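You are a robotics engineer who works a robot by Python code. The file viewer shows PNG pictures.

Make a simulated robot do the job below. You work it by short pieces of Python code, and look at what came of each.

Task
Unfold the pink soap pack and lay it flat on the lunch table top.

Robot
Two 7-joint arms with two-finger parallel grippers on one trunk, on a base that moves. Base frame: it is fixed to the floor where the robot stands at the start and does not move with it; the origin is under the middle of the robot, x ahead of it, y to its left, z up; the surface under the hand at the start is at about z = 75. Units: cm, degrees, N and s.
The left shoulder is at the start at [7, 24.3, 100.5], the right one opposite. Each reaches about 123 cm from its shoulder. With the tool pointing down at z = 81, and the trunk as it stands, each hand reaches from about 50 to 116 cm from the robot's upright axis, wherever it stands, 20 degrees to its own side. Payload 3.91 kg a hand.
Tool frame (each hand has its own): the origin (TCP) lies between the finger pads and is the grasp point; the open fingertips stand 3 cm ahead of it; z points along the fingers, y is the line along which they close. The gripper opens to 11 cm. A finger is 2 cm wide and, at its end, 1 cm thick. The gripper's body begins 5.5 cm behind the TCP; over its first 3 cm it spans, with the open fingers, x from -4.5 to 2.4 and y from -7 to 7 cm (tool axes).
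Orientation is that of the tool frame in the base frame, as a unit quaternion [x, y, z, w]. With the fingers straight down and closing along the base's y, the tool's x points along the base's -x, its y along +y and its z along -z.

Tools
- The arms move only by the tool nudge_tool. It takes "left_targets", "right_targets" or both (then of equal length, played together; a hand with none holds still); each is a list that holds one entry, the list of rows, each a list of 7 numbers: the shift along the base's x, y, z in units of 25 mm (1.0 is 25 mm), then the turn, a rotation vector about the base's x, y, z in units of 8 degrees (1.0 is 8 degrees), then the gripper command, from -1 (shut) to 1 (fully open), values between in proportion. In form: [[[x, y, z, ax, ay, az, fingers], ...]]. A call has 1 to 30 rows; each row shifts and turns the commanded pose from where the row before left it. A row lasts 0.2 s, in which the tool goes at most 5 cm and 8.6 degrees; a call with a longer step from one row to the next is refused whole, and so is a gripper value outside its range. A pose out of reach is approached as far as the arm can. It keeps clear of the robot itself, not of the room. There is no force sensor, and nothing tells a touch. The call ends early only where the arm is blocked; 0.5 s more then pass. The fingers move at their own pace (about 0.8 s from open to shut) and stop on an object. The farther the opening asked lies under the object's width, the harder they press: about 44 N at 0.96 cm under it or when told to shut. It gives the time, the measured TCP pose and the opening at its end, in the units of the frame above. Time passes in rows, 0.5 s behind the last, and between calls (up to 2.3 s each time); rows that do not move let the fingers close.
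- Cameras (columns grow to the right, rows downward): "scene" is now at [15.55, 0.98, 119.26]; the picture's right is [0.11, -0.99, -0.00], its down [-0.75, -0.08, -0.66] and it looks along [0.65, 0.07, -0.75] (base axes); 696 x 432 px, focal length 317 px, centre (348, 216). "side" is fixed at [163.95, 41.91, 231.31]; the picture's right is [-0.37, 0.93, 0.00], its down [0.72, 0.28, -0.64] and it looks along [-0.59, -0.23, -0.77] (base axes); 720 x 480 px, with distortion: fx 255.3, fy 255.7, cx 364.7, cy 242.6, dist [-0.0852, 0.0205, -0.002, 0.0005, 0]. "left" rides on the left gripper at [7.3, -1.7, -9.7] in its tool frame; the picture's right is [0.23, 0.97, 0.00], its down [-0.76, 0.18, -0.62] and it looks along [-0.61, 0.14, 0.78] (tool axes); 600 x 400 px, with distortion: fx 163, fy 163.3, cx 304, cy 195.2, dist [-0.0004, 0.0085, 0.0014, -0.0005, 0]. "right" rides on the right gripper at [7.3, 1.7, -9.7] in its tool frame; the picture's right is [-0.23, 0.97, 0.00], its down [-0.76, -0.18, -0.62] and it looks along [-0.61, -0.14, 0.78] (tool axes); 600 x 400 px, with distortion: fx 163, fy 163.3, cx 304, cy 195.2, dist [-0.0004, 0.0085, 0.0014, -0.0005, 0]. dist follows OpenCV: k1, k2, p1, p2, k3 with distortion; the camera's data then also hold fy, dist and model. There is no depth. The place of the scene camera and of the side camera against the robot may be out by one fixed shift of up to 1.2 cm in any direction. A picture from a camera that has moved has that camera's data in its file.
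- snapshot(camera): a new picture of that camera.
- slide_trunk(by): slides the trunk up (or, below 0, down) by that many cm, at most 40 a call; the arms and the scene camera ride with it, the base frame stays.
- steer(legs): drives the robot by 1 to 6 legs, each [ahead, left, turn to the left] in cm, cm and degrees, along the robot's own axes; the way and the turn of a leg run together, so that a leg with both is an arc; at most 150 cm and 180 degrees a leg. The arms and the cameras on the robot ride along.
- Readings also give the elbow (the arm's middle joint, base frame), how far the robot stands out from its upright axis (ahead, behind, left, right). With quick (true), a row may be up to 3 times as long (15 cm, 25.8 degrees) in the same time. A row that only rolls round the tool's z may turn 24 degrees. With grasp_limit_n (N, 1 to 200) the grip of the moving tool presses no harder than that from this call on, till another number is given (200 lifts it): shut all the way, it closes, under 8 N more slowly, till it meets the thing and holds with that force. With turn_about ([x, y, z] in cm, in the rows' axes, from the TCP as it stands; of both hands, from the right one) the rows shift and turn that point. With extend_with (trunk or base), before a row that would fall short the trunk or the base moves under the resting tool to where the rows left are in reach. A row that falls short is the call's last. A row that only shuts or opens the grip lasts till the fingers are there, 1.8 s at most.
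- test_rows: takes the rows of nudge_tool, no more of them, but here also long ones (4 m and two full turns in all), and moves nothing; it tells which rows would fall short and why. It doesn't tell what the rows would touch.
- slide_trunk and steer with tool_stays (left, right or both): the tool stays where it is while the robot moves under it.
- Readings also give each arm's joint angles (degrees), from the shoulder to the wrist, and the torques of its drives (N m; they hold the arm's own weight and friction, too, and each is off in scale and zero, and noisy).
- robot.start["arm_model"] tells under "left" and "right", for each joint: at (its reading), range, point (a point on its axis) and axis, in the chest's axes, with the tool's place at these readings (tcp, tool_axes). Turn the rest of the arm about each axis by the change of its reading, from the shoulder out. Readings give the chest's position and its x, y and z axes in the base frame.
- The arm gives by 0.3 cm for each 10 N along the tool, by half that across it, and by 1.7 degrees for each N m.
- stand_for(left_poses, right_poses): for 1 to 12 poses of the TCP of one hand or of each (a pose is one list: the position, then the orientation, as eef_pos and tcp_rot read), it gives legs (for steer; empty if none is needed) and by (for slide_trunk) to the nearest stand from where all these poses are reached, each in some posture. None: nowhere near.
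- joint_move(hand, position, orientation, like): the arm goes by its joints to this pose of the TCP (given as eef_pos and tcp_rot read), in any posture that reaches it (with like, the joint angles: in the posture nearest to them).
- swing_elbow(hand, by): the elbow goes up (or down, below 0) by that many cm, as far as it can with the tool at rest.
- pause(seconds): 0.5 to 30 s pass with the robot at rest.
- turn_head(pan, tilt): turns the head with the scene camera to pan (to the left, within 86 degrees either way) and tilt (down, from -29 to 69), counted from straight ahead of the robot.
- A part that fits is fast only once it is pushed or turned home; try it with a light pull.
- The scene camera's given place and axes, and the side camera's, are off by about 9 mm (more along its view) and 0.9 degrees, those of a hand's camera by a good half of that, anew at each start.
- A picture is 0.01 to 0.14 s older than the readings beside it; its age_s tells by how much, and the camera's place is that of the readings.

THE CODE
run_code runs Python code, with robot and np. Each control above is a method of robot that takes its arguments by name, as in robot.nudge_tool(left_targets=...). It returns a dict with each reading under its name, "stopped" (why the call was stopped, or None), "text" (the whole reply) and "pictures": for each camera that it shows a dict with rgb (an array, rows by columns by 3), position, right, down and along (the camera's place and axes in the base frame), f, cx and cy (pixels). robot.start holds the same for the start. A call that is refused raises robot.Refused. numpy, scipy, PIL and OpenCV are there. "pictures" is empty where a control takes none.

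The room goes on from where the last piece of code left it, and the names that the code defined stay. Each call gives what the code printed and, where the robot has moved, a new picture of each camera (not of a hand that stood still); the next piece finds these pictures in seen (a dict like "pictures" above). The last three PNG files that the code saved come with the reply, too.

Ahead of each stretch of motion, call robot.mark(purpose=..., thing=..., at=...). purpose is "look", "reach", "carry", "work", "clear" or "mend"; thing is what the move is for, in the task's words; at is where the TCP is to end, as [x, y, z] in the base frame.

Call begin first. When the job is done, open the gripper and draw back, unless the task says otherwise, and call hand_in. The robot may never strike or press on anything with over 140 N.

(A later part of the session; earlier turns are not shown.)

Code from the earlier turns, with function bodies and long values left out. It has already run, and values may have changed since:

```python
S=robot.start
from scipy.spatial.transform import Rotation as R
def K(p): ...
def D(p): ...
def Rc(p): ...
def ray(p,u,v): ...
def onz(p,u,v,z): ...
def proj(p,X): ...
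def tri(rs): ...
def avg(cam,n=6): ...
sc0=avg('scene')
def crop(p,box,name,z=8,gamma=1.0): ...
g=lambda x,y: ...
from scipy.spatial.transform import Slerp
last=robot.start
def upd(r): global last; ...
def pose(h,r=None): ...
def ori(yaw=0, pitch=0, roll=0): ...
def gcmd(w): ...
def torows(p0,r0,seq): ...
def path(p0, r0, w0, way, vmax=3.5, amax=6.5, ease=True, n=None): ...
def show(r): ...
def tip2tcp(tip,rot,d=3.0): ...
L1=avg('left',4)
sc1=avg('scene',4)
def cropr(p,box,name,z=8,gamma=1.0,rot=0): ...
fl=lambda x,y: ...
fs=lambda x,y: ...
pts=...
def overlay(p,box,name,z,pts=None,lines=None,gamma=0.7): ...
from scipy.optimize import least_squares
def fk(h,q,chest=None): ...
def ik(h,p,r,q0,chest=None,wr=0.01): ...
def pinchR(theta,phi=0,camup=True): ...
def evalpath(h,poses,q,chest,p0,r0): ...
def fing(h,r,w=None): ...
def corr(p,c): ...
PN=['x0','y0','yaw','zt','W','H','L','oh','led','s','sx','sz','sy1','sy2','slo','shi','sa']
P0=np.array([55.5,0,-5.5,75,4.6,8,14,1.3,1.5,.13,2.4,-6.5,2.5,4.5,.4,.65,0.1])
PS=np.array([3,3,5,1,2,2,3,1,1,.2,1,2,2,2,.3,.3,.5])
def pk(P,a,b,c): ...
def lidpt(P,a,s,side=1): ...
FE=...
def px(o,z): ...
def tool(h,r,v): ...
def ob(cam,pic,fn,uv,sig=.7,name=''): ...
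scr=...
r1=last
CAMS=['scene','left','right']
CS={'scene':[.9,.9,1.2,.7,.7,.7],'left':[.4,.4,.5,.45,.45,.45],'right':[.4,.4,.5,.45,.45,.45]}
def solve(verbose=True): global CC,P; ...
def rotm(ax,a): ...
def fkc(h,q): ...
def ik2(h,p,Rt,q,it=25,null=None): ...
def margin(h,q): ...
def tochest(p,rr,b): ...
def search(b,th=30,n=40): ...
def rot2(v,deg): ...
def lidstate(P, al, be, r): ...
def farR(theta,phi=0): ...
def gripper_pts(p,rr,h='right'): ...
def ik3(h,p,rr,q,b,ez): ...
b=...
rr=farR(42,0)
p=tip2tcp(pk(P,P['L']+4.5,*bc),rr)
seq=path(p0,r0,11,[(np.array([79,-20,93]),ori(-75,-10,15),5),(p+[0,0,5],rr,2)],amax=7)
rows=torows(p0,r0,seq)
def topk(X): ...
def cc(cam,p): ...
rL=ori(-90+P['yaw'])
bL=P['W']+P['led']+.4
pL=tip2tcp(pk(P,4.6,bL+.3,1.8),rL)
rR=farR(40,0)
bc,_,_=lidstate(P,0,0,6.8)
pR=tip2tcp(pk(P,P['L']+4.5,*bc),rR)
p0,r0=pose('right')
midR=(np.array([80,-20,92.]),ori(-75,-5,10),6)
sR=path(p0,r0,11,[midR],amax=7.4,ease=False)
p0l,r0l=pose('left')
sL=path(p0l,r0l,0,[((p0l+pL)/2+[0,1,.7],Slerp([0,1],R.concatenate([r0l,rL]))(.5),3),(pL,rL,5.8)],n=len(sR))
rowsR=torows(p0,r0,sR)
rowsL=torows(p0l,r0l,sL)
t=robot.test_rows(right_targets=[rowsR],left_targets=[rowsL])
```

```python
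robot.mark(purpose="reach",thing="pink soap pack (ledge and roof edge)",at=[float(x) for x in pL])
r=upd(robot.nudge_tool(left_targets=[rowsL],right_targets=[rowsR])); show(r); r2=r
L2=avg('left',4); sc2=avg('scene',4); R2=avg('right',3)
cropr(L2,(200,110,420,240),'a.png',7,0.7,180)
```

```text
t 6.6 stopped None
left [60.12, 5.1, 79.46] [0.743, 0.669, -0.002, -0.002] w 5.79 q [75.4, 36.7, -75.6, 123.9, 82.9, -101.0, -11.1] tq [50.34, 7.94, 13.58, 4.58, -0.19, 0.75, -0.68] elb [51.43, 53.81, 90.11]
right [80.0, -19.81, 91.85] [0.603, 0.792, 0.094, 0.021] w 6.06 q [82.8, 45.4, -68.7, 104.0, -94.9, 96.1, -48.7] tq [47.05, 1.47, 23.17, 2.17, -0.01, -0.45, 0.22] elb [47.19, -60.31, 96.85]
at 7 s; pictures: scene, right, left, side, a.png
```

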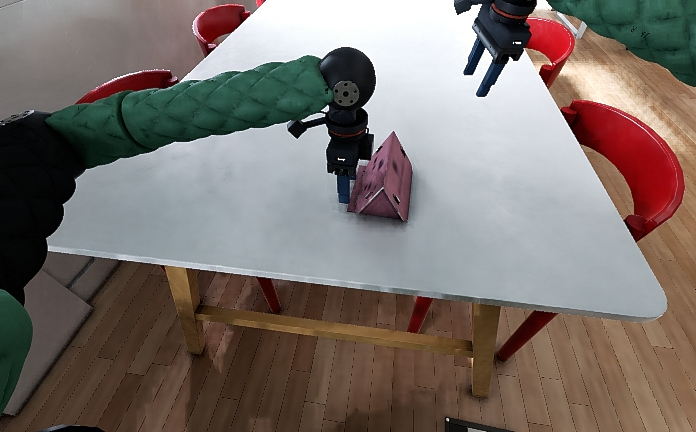

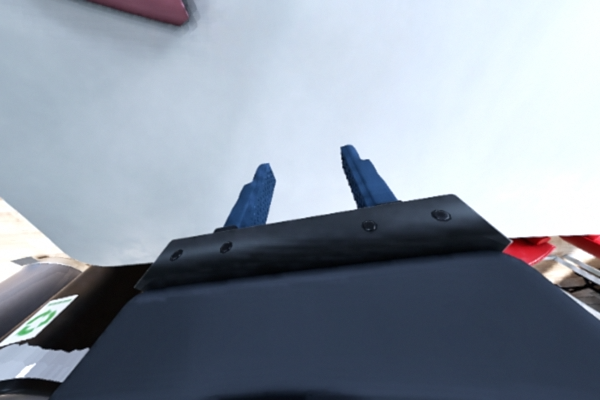

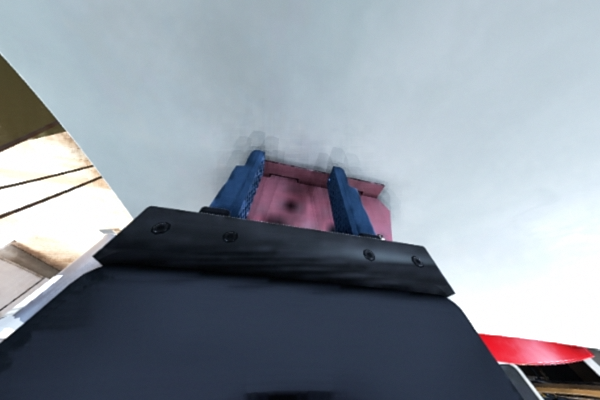

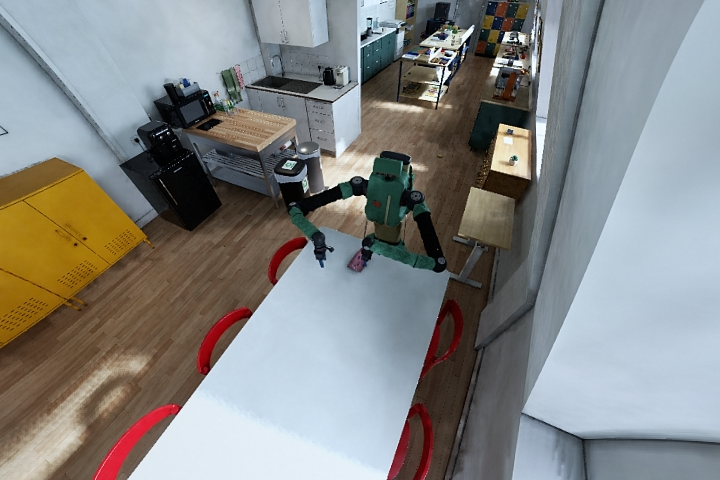

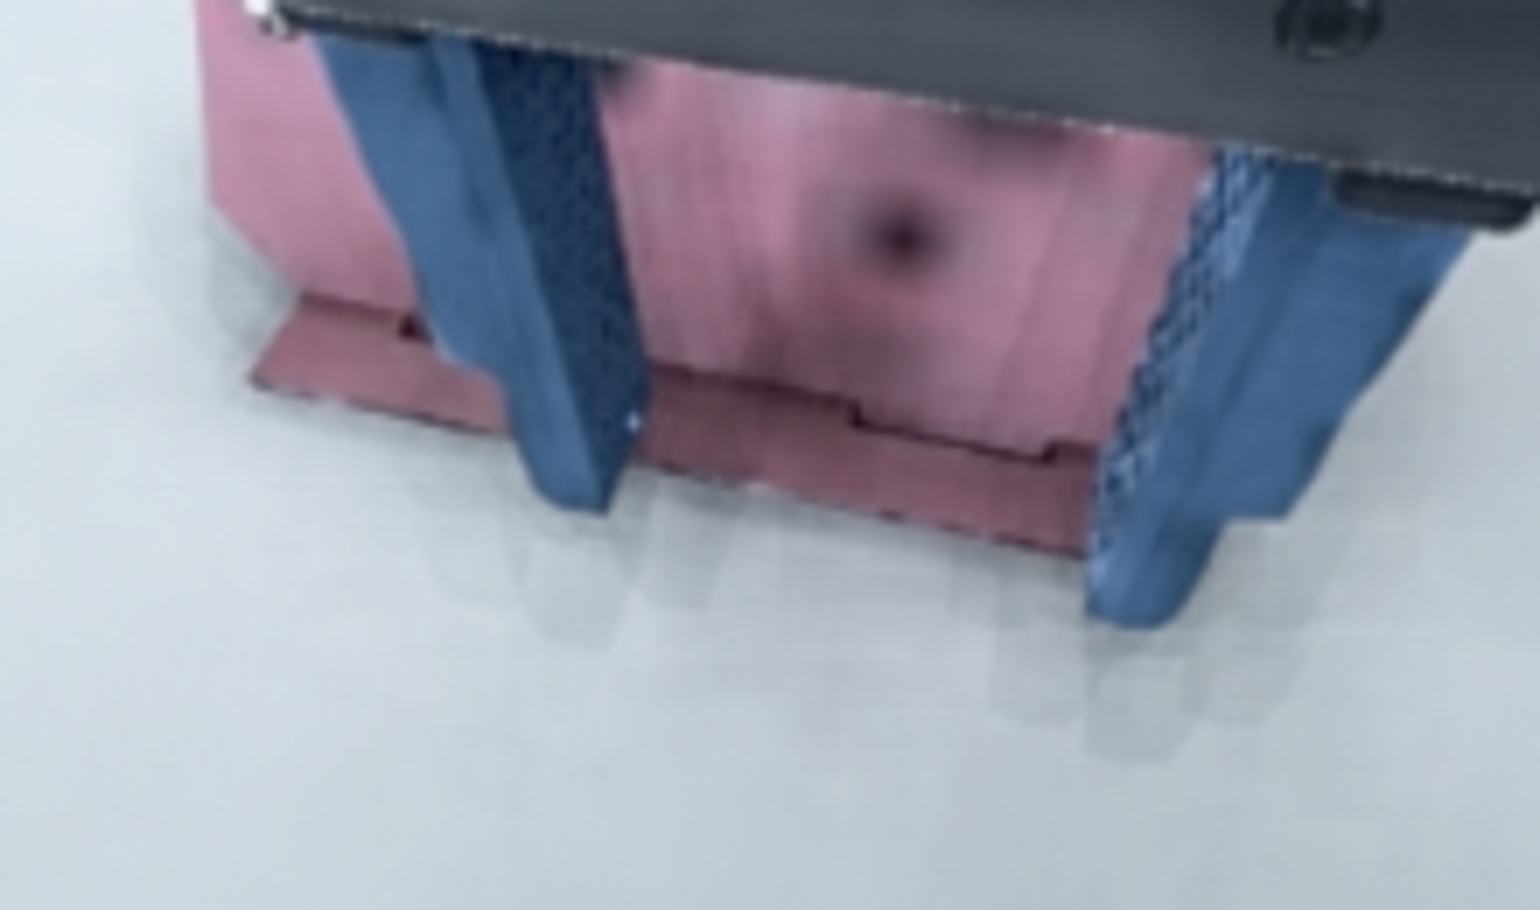

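```python
FE.update({'chLoF':lambda P:lidpt(P,P['L'],0),'chHiF':lambda P:lidpt(P,P['L']+P['oh'],P['s'])})
f=lambda x,y:(420-x/7-.5,240-y/7-.5)
for n,uv in dict(flapF=(248,381),chLoF=(302,295),chHiF=(210,203)).items(): ob('left',L2,FE[n],f(*uv),.5,n)
for v,uv in[([.95,2.895,3],(608,515)),([-.95,2.895,3],(652,398)),([.95,-2.895,3],(1088,617))]: ob('left',L2,tool('left',r2,v),f(*uv),.6,'lf2')
solve(False)
def model(al=0,be=0):
    W,L,oh,s=P['W'],P['L'],P['oh'],P['s'];Ls=[]
    Ls.append([pk(P,a,b,.15) for a,b in[(0,-W),(0,W+P['led']),(L,W+P['led']),(L,-W),(0,-W)]])
    h=np.array([-W,.2]);rd=h+rot2(np.array([W,P['H']-.2]),al);e=rd+rot2(np.array([W,.2-P['H']]),al+be)
    for lo in(h,e):
        m=lo+(rd-lo)*s
        Ls.append([pk(P,a,*bc) for a,bc in[(0,lo),(-oh,m),(-oh,rd),(L+oh,rd),(L+oh,m),(L,lo),(0,lo)]])
    return Ls
overlay(cc('left',L2),(230,130,410,240),'a.png',7,lines=model()+fing('left',r2))
overlay(cc('right',R2),(30,0,400,230),'b.png',4,lines=model()+fing('right',r2))
overlay(cc('scene',sc2),(320,0,540,230),'c.png',5,lines=model()+fing('left',r2)+fing('right',r2))
```

```text
{'x0': (54.89, 0.09), 'y0': (-1.81, 0.13), 'yaw': (-5.93, 0.32), 'zt': (74.92, 0.12), 'W': (4.95, 0.08), 'H': (8.62, 0.12), 'L': (13.63, 0.11), 'oh': (1.47, 0.06), 'led': (1.7, 0.07), 's': (0.13, 0.01), 'sx': (2.47, 0.17), 'sz': (-6.39, 0.14), 'sy1': (2.42, 0.09), 'sy2': (4.4, 0.16), 'slo': (0.42, 0.01), 'shi': (0.67, 0.01), 'sa': (0.02, 0.07)}
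{'scene': [0.66, 0.81, -1.3, -0.73, -0.08, -1.1], 'left': [0.22, -0.04, 0.22, 0.99, -0.15, -0.23], 'right': [-0.45, 0.59, 0.61, 0.28, -0.1, 0.01]}
at 7 s; pictures: a.png, b.png, c.png
```

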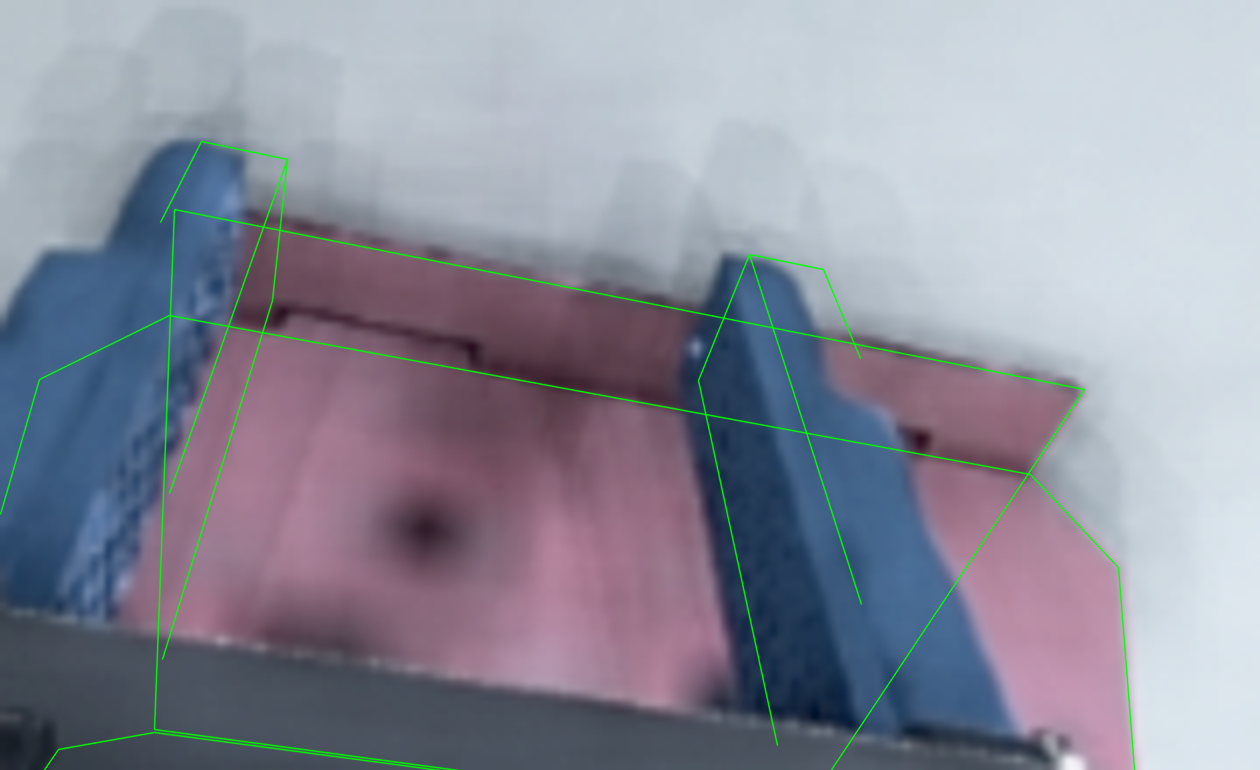

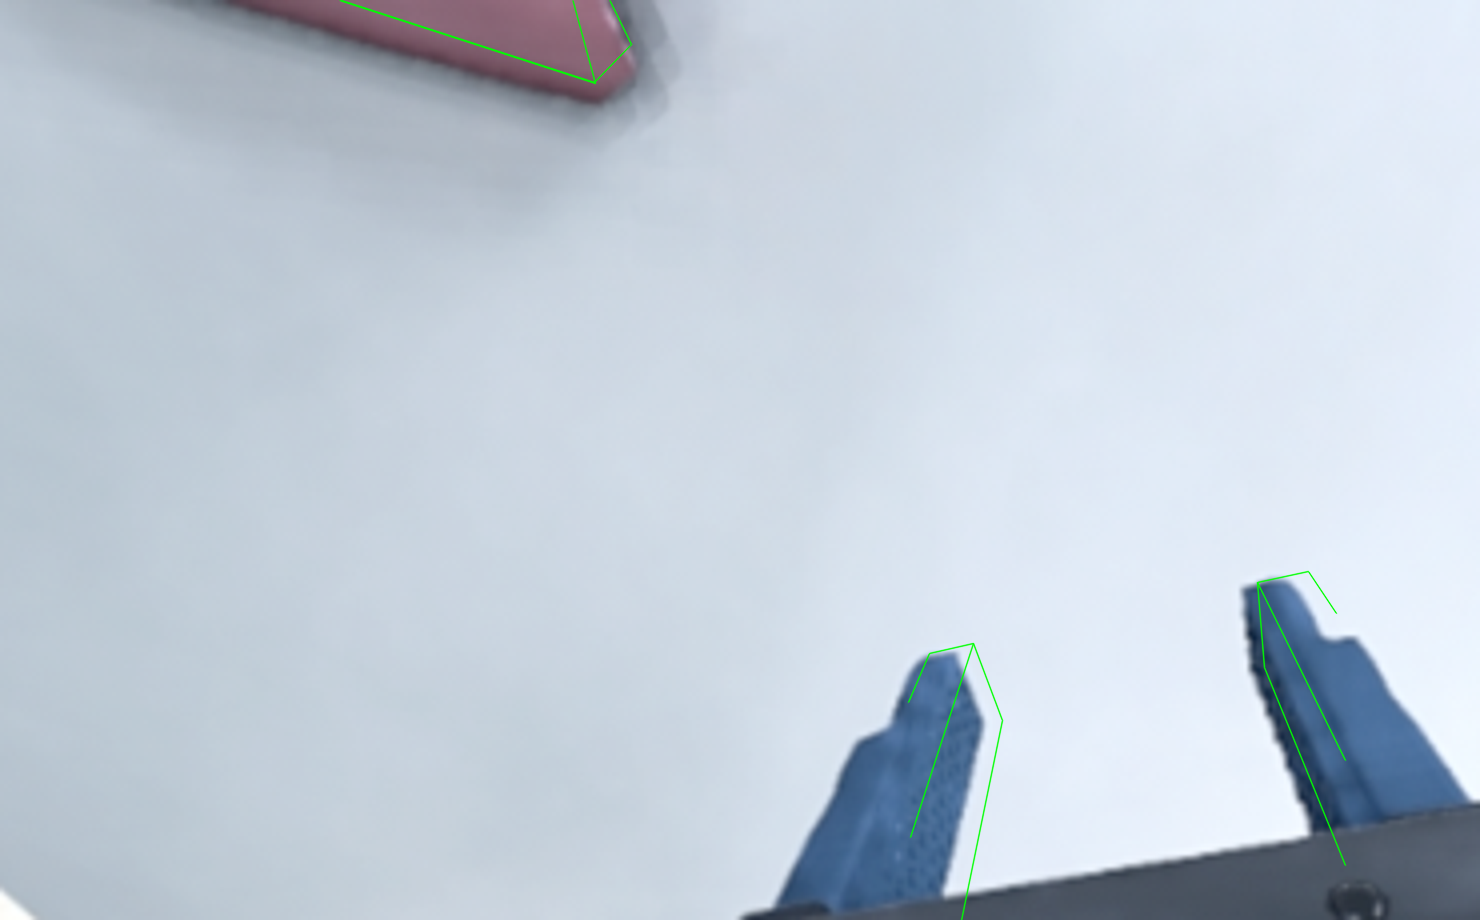

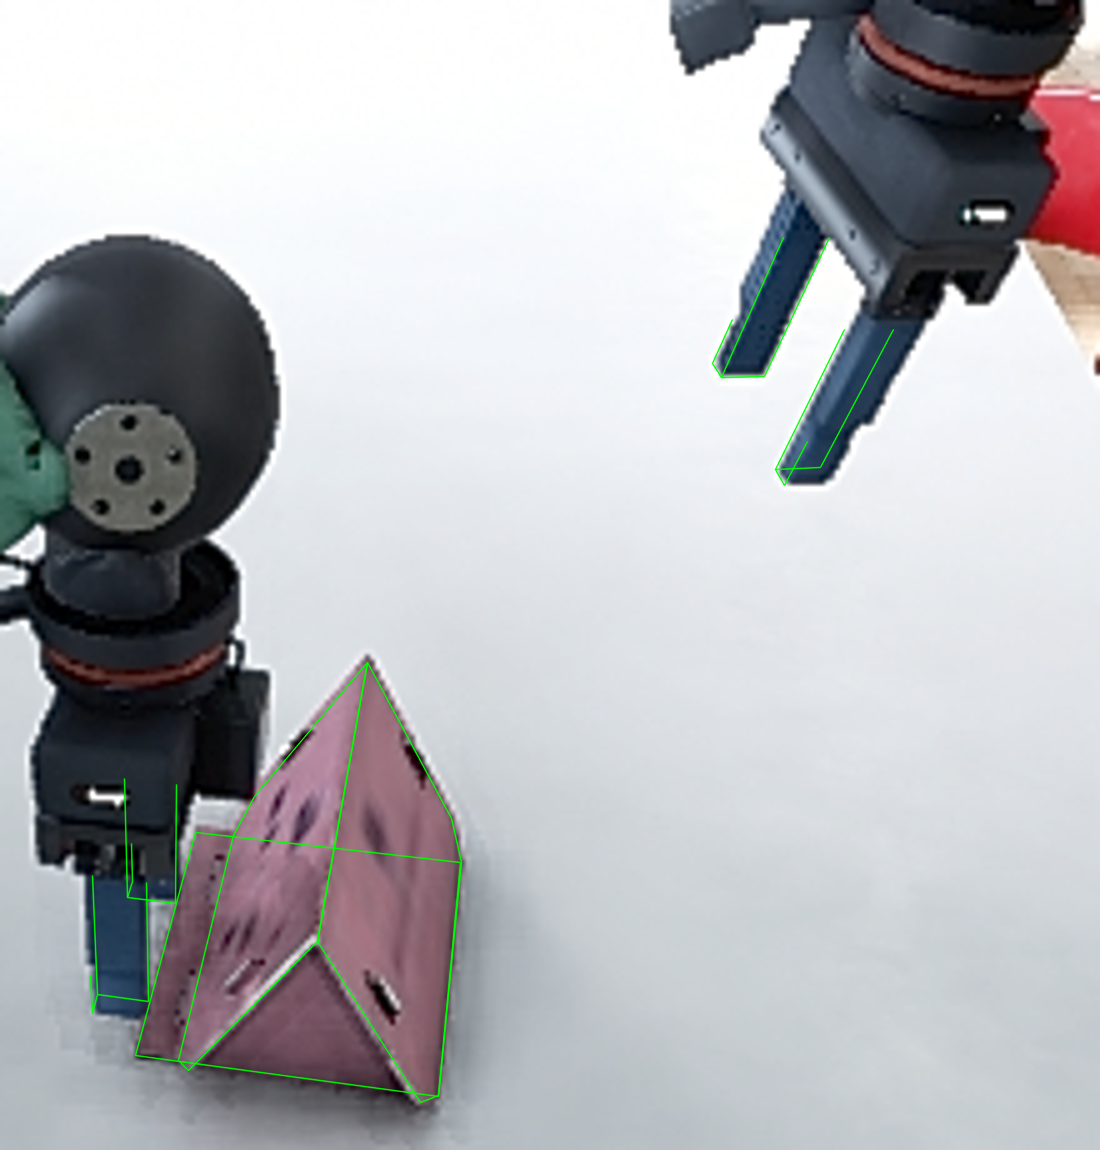

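```python
s=robot.snapshot(camera='left'); print(s.keys()); show(s)
def camtool(pic,h,r):
    p,rr=pose(h,r); return rr.inv().apply(pic['position']-p).round(2),rr.inv().apply(Rc(pic)).round(3)
for nm,pic,h,r_ in[('S',S['pictures']['left'],'left',S),('L1',L1,'left',r1),('L2',L2,'left',r2),('now',s['pictures']['left'],'left',s),('SR',S['pictures']['right'],'right',S),('R2',R2,'right',r2),('R2s',R2,'right',s)]:
    print(nm,*camtool(pic,h,r_))
print(sc0['position'],sc1['position'],sc2['position'],sc2['along'])
```

```text
dict_keys(['stopped', 'text', 'taken', 'pictures'])
Traceback (most recent call last):
  File "code19", line 2, in <module>
    s=robot.snapshot(camera='left'); print(s.keys()); show(s)
                                                      ~~~~^^^
  File "code4", line 31, in show
    print('t',r['clock'],'stopped',r['stopped'])
              ~^^^^^^^^^
KeyError: 'clock'
at 7 s; pictures: none, as the robot has not moved
```

```python
print(s['text'])
def camtool(pic,h,r):
    p,rr=pose(h,r); return rr.inv().apply(pic['position']-p).round(2),rr.inv().apply(Rc(pic)).round(3).tolist()
for nm,pic,h,r_ in[('S',S['pictures']['left'],'left',S),('L1',L1,'left',r1),('r1',r1['pictures'].get('left'),'left',r1),('L2',L2,'left',r2),('r2',r2['pictures'].get('left'),'left',r2),('now',s['pictures']['left'],'left',r2),('seen',seen['left'] if 'left' in seen else None,'left',r2),('SR',S['pictures']['right'],'right',S),('R2',R2,'right',r2),('r2',r2['pictures'].get('right'),'right',r2)]:
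    if pic: print(nm,*camtool(pic,h,r_))
print(sc0['position'],sc1['position'],sc2['position'],sc2['along'])
```

```text
taken
S [ 7.27 -1.33 -9.8 ] [[0.228, 0.974, 0.001], [-0.761, 0.178, -0.624], [-0.608, 0.142, 0.782]]
L1 [ 7.39 -1.49 -9.81] [[0.226, 0.974, 0.001], [-0.762, 0.177, -0.623], [-0.607, 0.14, 0.782]]
L2 [ 7.35 -1.8  -9.9 ] [[0.224, 0.975, -0.002], [-0.763, 0.174, -0.623], [-0.607, 0.141, 0.782]]
now [ 7.35 -1.8  -9.9 ] [[0.224, 0.975, -0.002], [-0.763, 0.174, -0.623], [-0.607, 0.141, 0.782]]
seen [ 7.35 -1.8  -9.9 ] [[0.224, 0.975, -0.002], [-0.763, 0.174, -0.623], [-0.607, 0.141, 0.782]]
SR [ 7.38  1.98 -9.82] [[-0.229, 0.973, 0.0], [-0.76, -0.179, -0.624], [-0.608, -0.143, 0.781]]
R2 [ 7.4   1.68 -9.9 ] [[-0.227, 0.974, 0.001], [-0.762, -0.177, -0.623], [-0.607, -0.142, 0.782]]
[ 15.55   0.98 119.26] [ 15.46   0.86 119.35] [ 15.66   0.92 119.47] [ 0.6532  0.0713 -0.7538]
at 7 s; pictures: none, as the robot has not moved
```

```python
CT={'left':(np.array([7.33,-1.6,-9.8]),R.from_matrix(np.array([[0.226,0.974,0.0],[-0.762,0.177,-0.623],[-0.607,0.141,0.782]])).as_matrix()),
    'right':(np.array([7.35,1.75,-9.82]),R.from_matrix(np.array([[-0.228,0.974,0.0],[-0.761,-0.178,-0.623],[-0.607,-0.142,0.782]])).as_matrix())}
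ST={}   # state name -> hand -> (pos,rot) prior ; pictures
def addstate(n,r,pics):
    d={'pics':pics,'r':r}
    for h in('left','right'):
        p,rr=pose(h,r)
        if h in pics: p=(p+pics[h]['position']-rr.apply(CT[h][0]))/2
        d[h]=(p,rr)
    ST[n]=d
addstate('s0',S,{'left':S['pictures']['left'],'right':S['pictures']['right'],'scene':sc0})
addstate('s1',r1,{'left':L1,'scene':sc1}); addstate('s2',r2,{'left':L2,'right':R2,'scene':sc2})
O2=[]
def o2(st,cam,what,uv,sig=.6): O2.append((st,cam,what,np.array(uv,float),sig))
fx=.95
f=px((130,130),5)
for v,uv in[([fx,-5.5,3],(511,76)),([-fx,-5.5,3],(515,176)),([fx,5.5,3],(1157,212)),([-fx,5.5,3],(1112,293))]: o2('s0','left',('left',v),f(*uv),.5)
for v,uv in zip(scr,[(155,489),(502,534),(1196,622),(1431,645)]): o2('s0','left',('left',v),f(*uv),1)
f=px((170,125),5)
for v,uv in[([fx,-5.5,3],(364,215)),([-fx,-5.5,3],(413,302)),([fx,5.5,3],(1012,76)),([-fx,5.5,3],(1010,177))]: o2('s0','right',('right',v),f(*uv),.5)
for v,uv in zip(scr,[(38,641),(281,611),(997,502),(1356,450)]): o2('s0','right',('right',v),f(*uv),1)
f=px((130,10),7)
for v,uv in[([fx,5.5,3],(250,450)),([-fx,5.5,3],(280,425)),([fx,-5.5,3],(605,457)),([-fx,-6.4,2.9],(660,430))]: o2('s0','scene',('left',v),f(*uv),1)
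f=px((575-110,10),7)
for v,uv in[([fx,5.5,3],(888,522)),([-fx,6.4,2.9],(823,490)),([fx,-5.5,3],(1355,541)),([-fx,-5.5,3],(1313,503))]: o2('s0','scene',('right',v),f(*uv),1)
f=px((290,140),10)
for v,uv in[([fx,-.85,2.9],(345,495)),([-fx,-.85,2.9],(415,425))]: o2('s1','scene',('left',v),f(*uv),.7)
for n,uv in dict(flapN=(566,706),ridgeN=(930,466),RN=(1135,800)).items(): o2('s1','scene',n,f(*uv),.8)
for n in ['flapN','chLo','chHi','RN','ridgeN','slotLo','slotHi']:
    o2('s1','left',n,fl(*pts[n][0]),.7 if n!='RN' else 1.5); o2('s0','scene',n,fs(*pts[n][1]) if n!='RN' else fs(695,1000),1.)
for n,uv in dict(flapF=(245,442),ridgeF=(592,102),RF=(765,435),RFlo=(782,510)).items(): o2('s0','scene',n,fs(*uv),1)
f=lambda x,y:(420-x/7-.5,240-y/7-.5)
for n,uv in dict(flapF=(248,381),chLoF=(302,295),chHiF=(210,203)).items(): o2('s2','left',n,f(*uv),.5)
for v,uv in[([fx,2.895,3],(608,515)),([-fx,2.895,3],(652,398)),([fx,-2.895,3],(1088,617))]: o2('s2','left',('left',v),f(*uv),.6)
f=px((30,0),4)
for n,uv in dict(RFlo=(603,103),RF=(640,68)).items(): o2('s2','right',n,f(*uv),1.5)
for v,uv in[([fx,-3.03,3],(957,652)),([-fx,-3.03,3],(984,720)),([fx,3.03,3],(1243,587))]: o2('s2','right',('right',v),f(*uv),.6)
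f=px((320,0),5)
for v,uv in[([fx,-3.7,2.95],(88,1013)),([-fx,-3.7,2.95],(143,1019))]: o2('s2','scene',('left',v),f(*uv),.8)
for v,uv in[([fx,-3.8,2.95],(782,486)),([-fx,-3.8,2.95],(828,485)),([fx,3.03,3],(722,376)),([-fx,3.03,3],(763,374))]: o2('s2','scene',('right',v),f(*uv),.8)
for n,uv in dict(flapN=(136,1056),ridgeN=(316,936),ridgeF=(367,654),RN=(422,1103)).items(): o2('s2','scene',n,f(*uv),.8)
def handcam(h,p,rr,pic,c):
    q=dict(pic);q['position']=p+rr.apply(CT[h][0]);q['right'],q['down'],q['along']=rr.apply(CT[h][1]);return corr(q,c)
def solve2(verbose=True):
    global P,CC,EST
    keys=sorted({(o[0],o[1]) for o in O2}|{(o[0],o[2][0]) for o in O2 if not isinstance(o[2],str)});n=len(PN)
    sg=np.concatenate([[.08]*3+[.1]*3 for k in keys])
    def un(x):
        P=dict(zip(PN,x[:n]));CC={c:x[n+6*i:n+6*i+6] for i,c in enumerate(CAMS)};E={};C={}
        for i,(st,h) in enumerate(keys):
            d=x[n+18+6*i:n+24+6*i]
            if h=='scene': C[st,h]=corr(ST[st]['pics'][h],CC[h]+d)
            else:
                p,rr=ST[st][h];E[st,h]=(p+d[:3],R.from_rotvec(np.radians(d[3:]))*rr)
                if h in ST[st]['pics']: C[st,h]=handcam(h,*E[st,h],ST[st]['pics'][h],CC[h])
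        return P,CC,E,C
    def res(x):
        P,CC,E,C=un(x);e=[];F={}
        for st,cam,w,uv,s in O2:
            if isinstance(w,str):
                if w not in F:F[w]=FE[w](P)
                X=F[w]
            else: p,rr=E[st,w[0]];X=p+rr.apply(w[1](P) if callable(w[1]) else w[1])
            e.append((proj(C[st,cam],X)[0]-uv)/s)
        return np.r_[np.concatenate(e),(x[:n]-P0)/PS,np.concatenate([CC[c]/CS[c] for c in CAMS]),x[n+18:]/sg]
    s=least_squares(res,np.r_[[P[k] for k in PN],np.concatenate([CC[c] for c in CAMS]),np.zeros(len(sg))],loss='soft_l1',f_scale=1.5,max_nfev=15);P,CC,E,C=un(s.x);EST=(E,C)
    sd=np.sqrt(np.diag(np.linalg.inv(s.jac.T@s.jac)))
    print({k:(round(float(v),2),round(float(e),2)) for (k,v),e in zip(P.items(),sd)}); print({k:v.round(2).tolist() for k,v in CC.items()})
    print({k:v[0].round(2).tolist() for k,v in E.items()})
    if verbose: print([(o[0],o[1][0],o[2] if isinstance(o[2],str) else o[2][0],(s.fun[2*i:2*i+2]*o[4]).round(1).tolist()) for i,o in enumerate(O2) if np.abs(s.fun[2*i:2*i+2]*o[4]).max()>1])
solve2()
def fing2(p,rr,w):
    L=[]
    for s in(-1,1):
        L.append([p+rr.apply([x,s*w/2,z]) for x,z in[(fx,-3),(fx,3),(-fx,3),(-fx,-3)]])
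        L.append([p+rr.apply([fx,s*y,z]) for y,z in[(w/2,3),(w/2+1,3),(w/2+1,1)]])
    return L
E,C=EST
overlay(C['s2','left'],(230,130,410,240),'a.png',7,lines=model()+fing2(*E['s2','left'],5.79))
p,rr=E['s2','left'];print([topk(p+rr.apply([x,y,3])).round(2) for x in(-1,1) for y in(-3.4,3.4)])
```

```text
{'x0': (55.14, 0.1), 'y0': (-1.9, 0.1), 'yaw': (-5.94, 0.31), 'zt': (74.78, 0.1), 'W': (4.97, 0.06), 'H': (8.75, 0.11), 'L': (13.68, 0.12), 'oh': (1.47, 0.05), 'led': (1.7, 0.06), 's': (0.13, 0.01), 'sx': (2.18, 0.14), 'sz': (-6.16, 0.11), 'sy1': (2.54, 0.08), 'sy2': (4.61, 0.13), 'slo': (0.42, 0.01), 'shi': (0.67, 0.01), 'sa': (0.02, 0.07)}
{'scene': [1.05, 0.53, -1.38, -0.54, 0.21, -1.0], 'left': [0.4, 0.09, 0.38, 0.62, -0.21, -0.27], 'right': [-0.11, 0.56, 0.66, 0.08, 0.32, 0.0]}
{('s0', 'left'): [79.14, 40.04, 93.07], ('s0', 'right'): [73.99, -43.06, 95.71], ('s1', 'left'): [57.01, 9.97, 82.35], ('s2', 'left'): [60.04, 5.12, 79.52], ('s2', 'right'): [79.94, -19.75, 91.87]}
[('s0', 'l', 'left', [0.5, 1.6]), ('s0', 's', 'left', [-1.2, -0.2]), ('s1', 'l', 'chHi', [1.0, -0.8]), ('s1', 'l', 'RN', [-1.1, 0.8]), ('s0', 's', 'slotLo', [1.2, 0.1]), ('s0', 's', 'slotHi', [1.4, 0.4]), ('s0', 's', 'flapF', [0.1, 1.2]), ('s2', 's', 'ridgeF', [0.3, 1.3])]
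[array([0.73, 6.49, 1.77]), array([7.53, 6.48, 1.73]), array([0.73, 8.49, 1.76]), array([7.53, 8.48, 1.73])]
at 7 s; pictures: a.png
```

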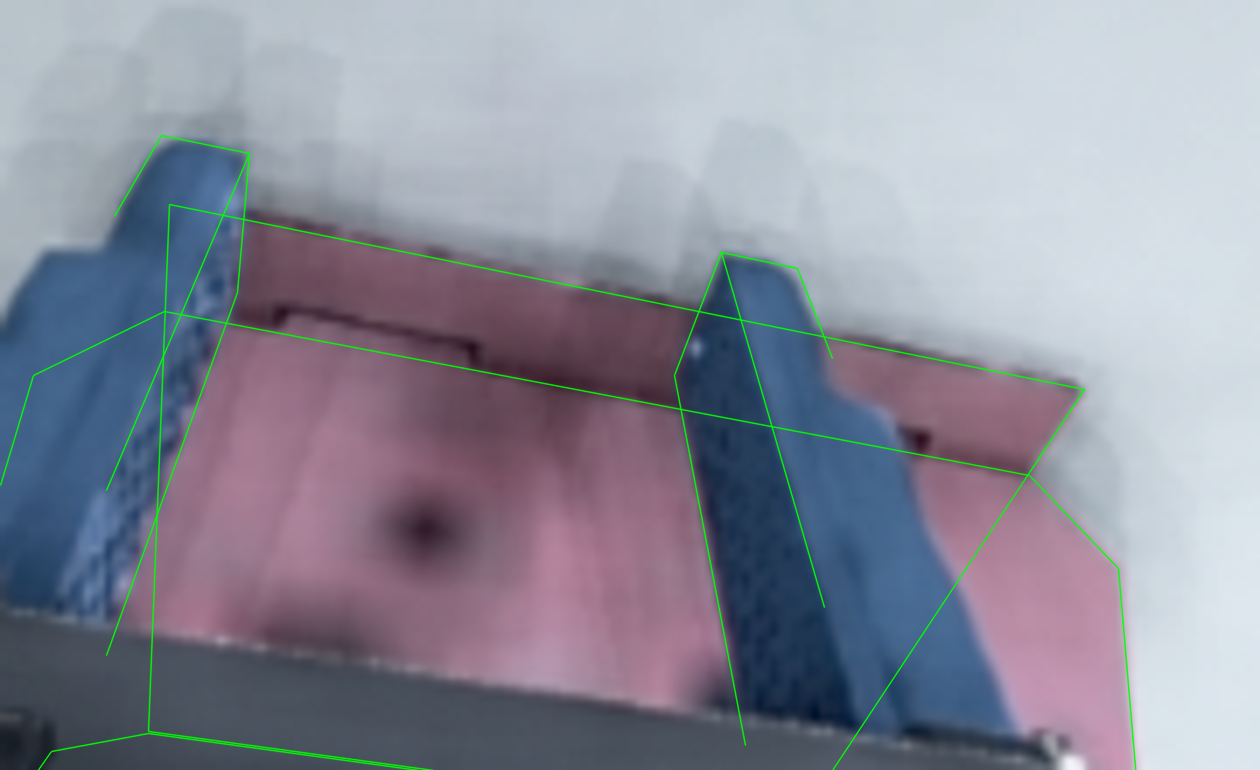

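```python
Rp=R.from_euler('z',P['yaw'],degrees=True)
CMD={'left':[E['s2','left'][0].copy(),pose('left')[1],5.8],'right':[E['s2','right'][0].copy(),pose('right')[1],6.0]}
def plan(h,way,**k):
    p0,r0,w0=CMD[h]; return path(p0,r0,w0,way,**k)
def go(left=None,right=None,test=False,**kw):
    n=max(len(left or []),len(right or []));a={};new={}
    for h,sq in(('left',left),('right',right)):
        if sq:
            sq=list(sq)+[sq[-1]]*(n-len(sq));a[h+'_targets']=[torows(CMD[h][0],CMD[h][1],sq)];new[h]=[np.array(sq[-1][0]),sq[-1][1],sq[-1][2]]
    if test:
        t=robot.test_rows(**a);print(n,t['text']);return
    r=upd(robot.nudge_tool(**a,**kw));CMD.update(new);show(r)
    for h in('left','right'):
        p,rr=pose(h,r);print(h,'meas-cmd',(p-CMD[h][0]).round(2),np.degrees((rr*CMD[h][1].inv()).as_rotvec()).round(2))
    return r
TH=42;RP=6.6
def pinchpose(al,be,back=0,da=0,dn=0,th=None,rp=None):
    bc,rd,d=lidstate(P,al,be,rp or RP);rr=farR(th or TH,al+be);n=np.array([-d[1],d[0]])
    return tip2tcp(pk(P,P['L']+1.04+da,*(bc+dn*n)),rr,3+back),rr
pre,rR=pinchpose(0,0,back=3.2);print(pre,[x[:,2].min() for x in gripper_pts(*pinchpose(0,0))])
rL=ori(-90+P['yaw']);pL=tip2tcp(pk(P,4.45,7.07,.2),rL);print(pL)
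mid=Slerp([0,1],R.concatenate([CMD['right'][1],rR]))(.65)
sR=plan('right',[(np.array([80,-8,87.5]),mid,2.5),(pre,rR,1.8)],amax=7)
sL=plan('left',[(pL+[0,0,.7],rL,5.8),(pL,rL,5.8)],n=len(sR))
print([round(min(x[:,2].min() for x in gripper_pts(p,rr)),1) for p,rr,w in sR])
go(sL,sR,test=True)
```

```text
[74.49645403 -2.68365631 81.19941228] [np.float64(77.48755275708301), np.float64(76.32252158852673)]
[60.29924924  4.67362819 77.97728034]
[np.float64(95.8), np.float64(95.9), np.float64(96.1), np.float64(95.7), np.float64(95.0), np.float64(94.3), np.float64(93.5), np.float64(92.5), np.float64(91.5), np.float64(90.5), np.float64(89.5), np.float64(88.5), np.float64(87.3), np.float64(85.8), np.float64(84.5), np.float64(83.3), np.float64(82.2), np.float64(80.8), np.float64(79.5), np.float64(78.2)]
20 every row is in reach
at 7 s; pictures: scene, side
```

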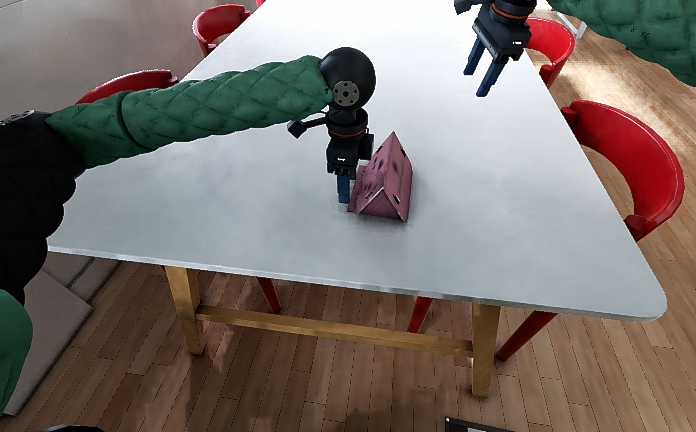

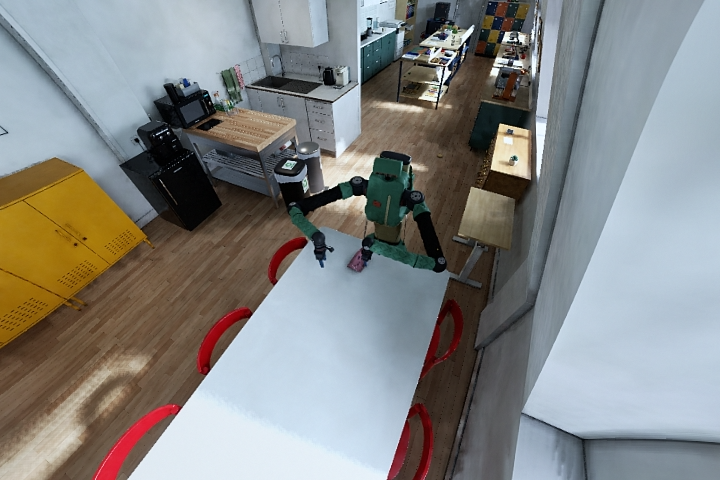

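```python
b=(0.84,-.15,0,0)
def simq(h,q,seq):
    for pp,ss,w in seq:
        a,Rt,back=tochest(pp,ss,b);q,e,js=ik2(h,a,Rt,q)
    return q.round(),back(js[3]).round(1)
p0,r0=pose('right',S)
print(simq('right',S['right_joint angles'],path(p0,r0,0,[(*pose('right',r2),0)])),r2['right_joint angles'],r2['right_elbow'])
p0,r0=pose('left',S)
print(simq('left',S['left_joint angles'],path(p0,r0,0,[(*pose('left',r1),0)])),r1['left_joint angles'],r1['left_elbow'])
p0,r0=pose('left',r1)
print(simq('left',r1['left_joint angles'],path(p0,r0,0,[(*pose('left',r2),0)])),r2['left_joint angles'],r2['left_elbow'])
for k in(8,13,20):print(simq('right',r2['right_joint angles'],sR[:k]))
```

```text
(array([  70.,   40.,  -53.,  102., -103.,  106.,  -51.]), array([ 48.6, -57. ,  88.8])) [82.8, 45.4, -68.7, 104.0, -94.9, 96.1, -48.7] [47.19, -60.31, 96.85]
(array([ 56.,  46., -55., 137.,  67., -92.,  34.]), array([41.4, 61. , 81. ])) [66.7, 49.8, -65.2, 138.0, 68.8, -85.4, 37.5] [42.24, 63.35, 87.21]
(array([  75.,   37.,  -76.,  122.,   83., -100.,  -12.]), array([51.2, 53.6, 90.1])) [75.4, 36.7, -75.6, 123.9, 82.9, -101.0, -11.1] [51.43, 53.81, 90.11]
(array([ 82.,  33., -73.,  89., -80., 110., -12.]), array([ 53.9, -51. ,  96.4]))
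(array([ 80.,  27., -74.,  80., -65., 113.,  18.]), array([ 56.1, -46.1,  94. ]))
(array([ 73.,  29., -74.,  83., -50., 100.,  52.]), array([ 54.3, -47.4,  88. ]))
at 7 s; pictures: none, as the robot has not moved
```

```python
robot.mark(purpose="reach",thing="pink soap pack (ledge and roof edge)",at=[float(x) for x in pre])
r3=go(sL,sR)
L3=avg('left',4); sc3=avg('scene',4); R3=avg('right',4)
addstate('s3',r3,{'left':L3,'right':R3,'scene':sc3})
def cams(st):
    d=ST[st];o={}
    for h,pic in d['pics'].items(): o[h]=corr(pic,CC[h]) if h=='scene' else handcam(h,*d[h],pic,CC[h])
    return o
c3=cams('s3')
overlay(c3['left'],(230,130,410,240),'a.png',7,lines=model()+fing2(*ST['s3']['left'],5.8))
overlay(c3['right'],(200,100,400,240),'b.png',7,lines=model()+fing2(*ST['s3']['right'],1.8))
crop(R3,(200,100,400,240),'c.png',7,.7)
```

```text
t 12.0 stopped None
left [60.44, 4.78, 78.23] [0.743, 0.669, 0.001, 0.0] w 5.83 q [75.5, 36.4, -76.8, 123.4, 82.0, -100.1, -11.1] tq [48.0, 7.25, 12.44, 3.44, -0.4, 1.05, -0.69] elb [51.28, 53.24, 89.89]
right [74.51, -2.77, 81.45] [0.886, 0.058, -0.38, -0.257] w 1.82 q [85.1, 31.2, -90.0, 85.6, -40.1, 92.5, 46.5] tq [53.44, 0.41, 23.16, 2.96, 1.0, -0.22, 0.22] elb [55.02, -49.13, 96.12]
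left meas-cmd [0.14 0.11 0.25] [ 0.08 -0.09 -0.06]
right meas-cmd [ 0.01 -0.09  0.25] [ 0.01  0.06 -0.17]
at 12 s; pictures: scene, right, left, side, a.png, b.png, c.png
```

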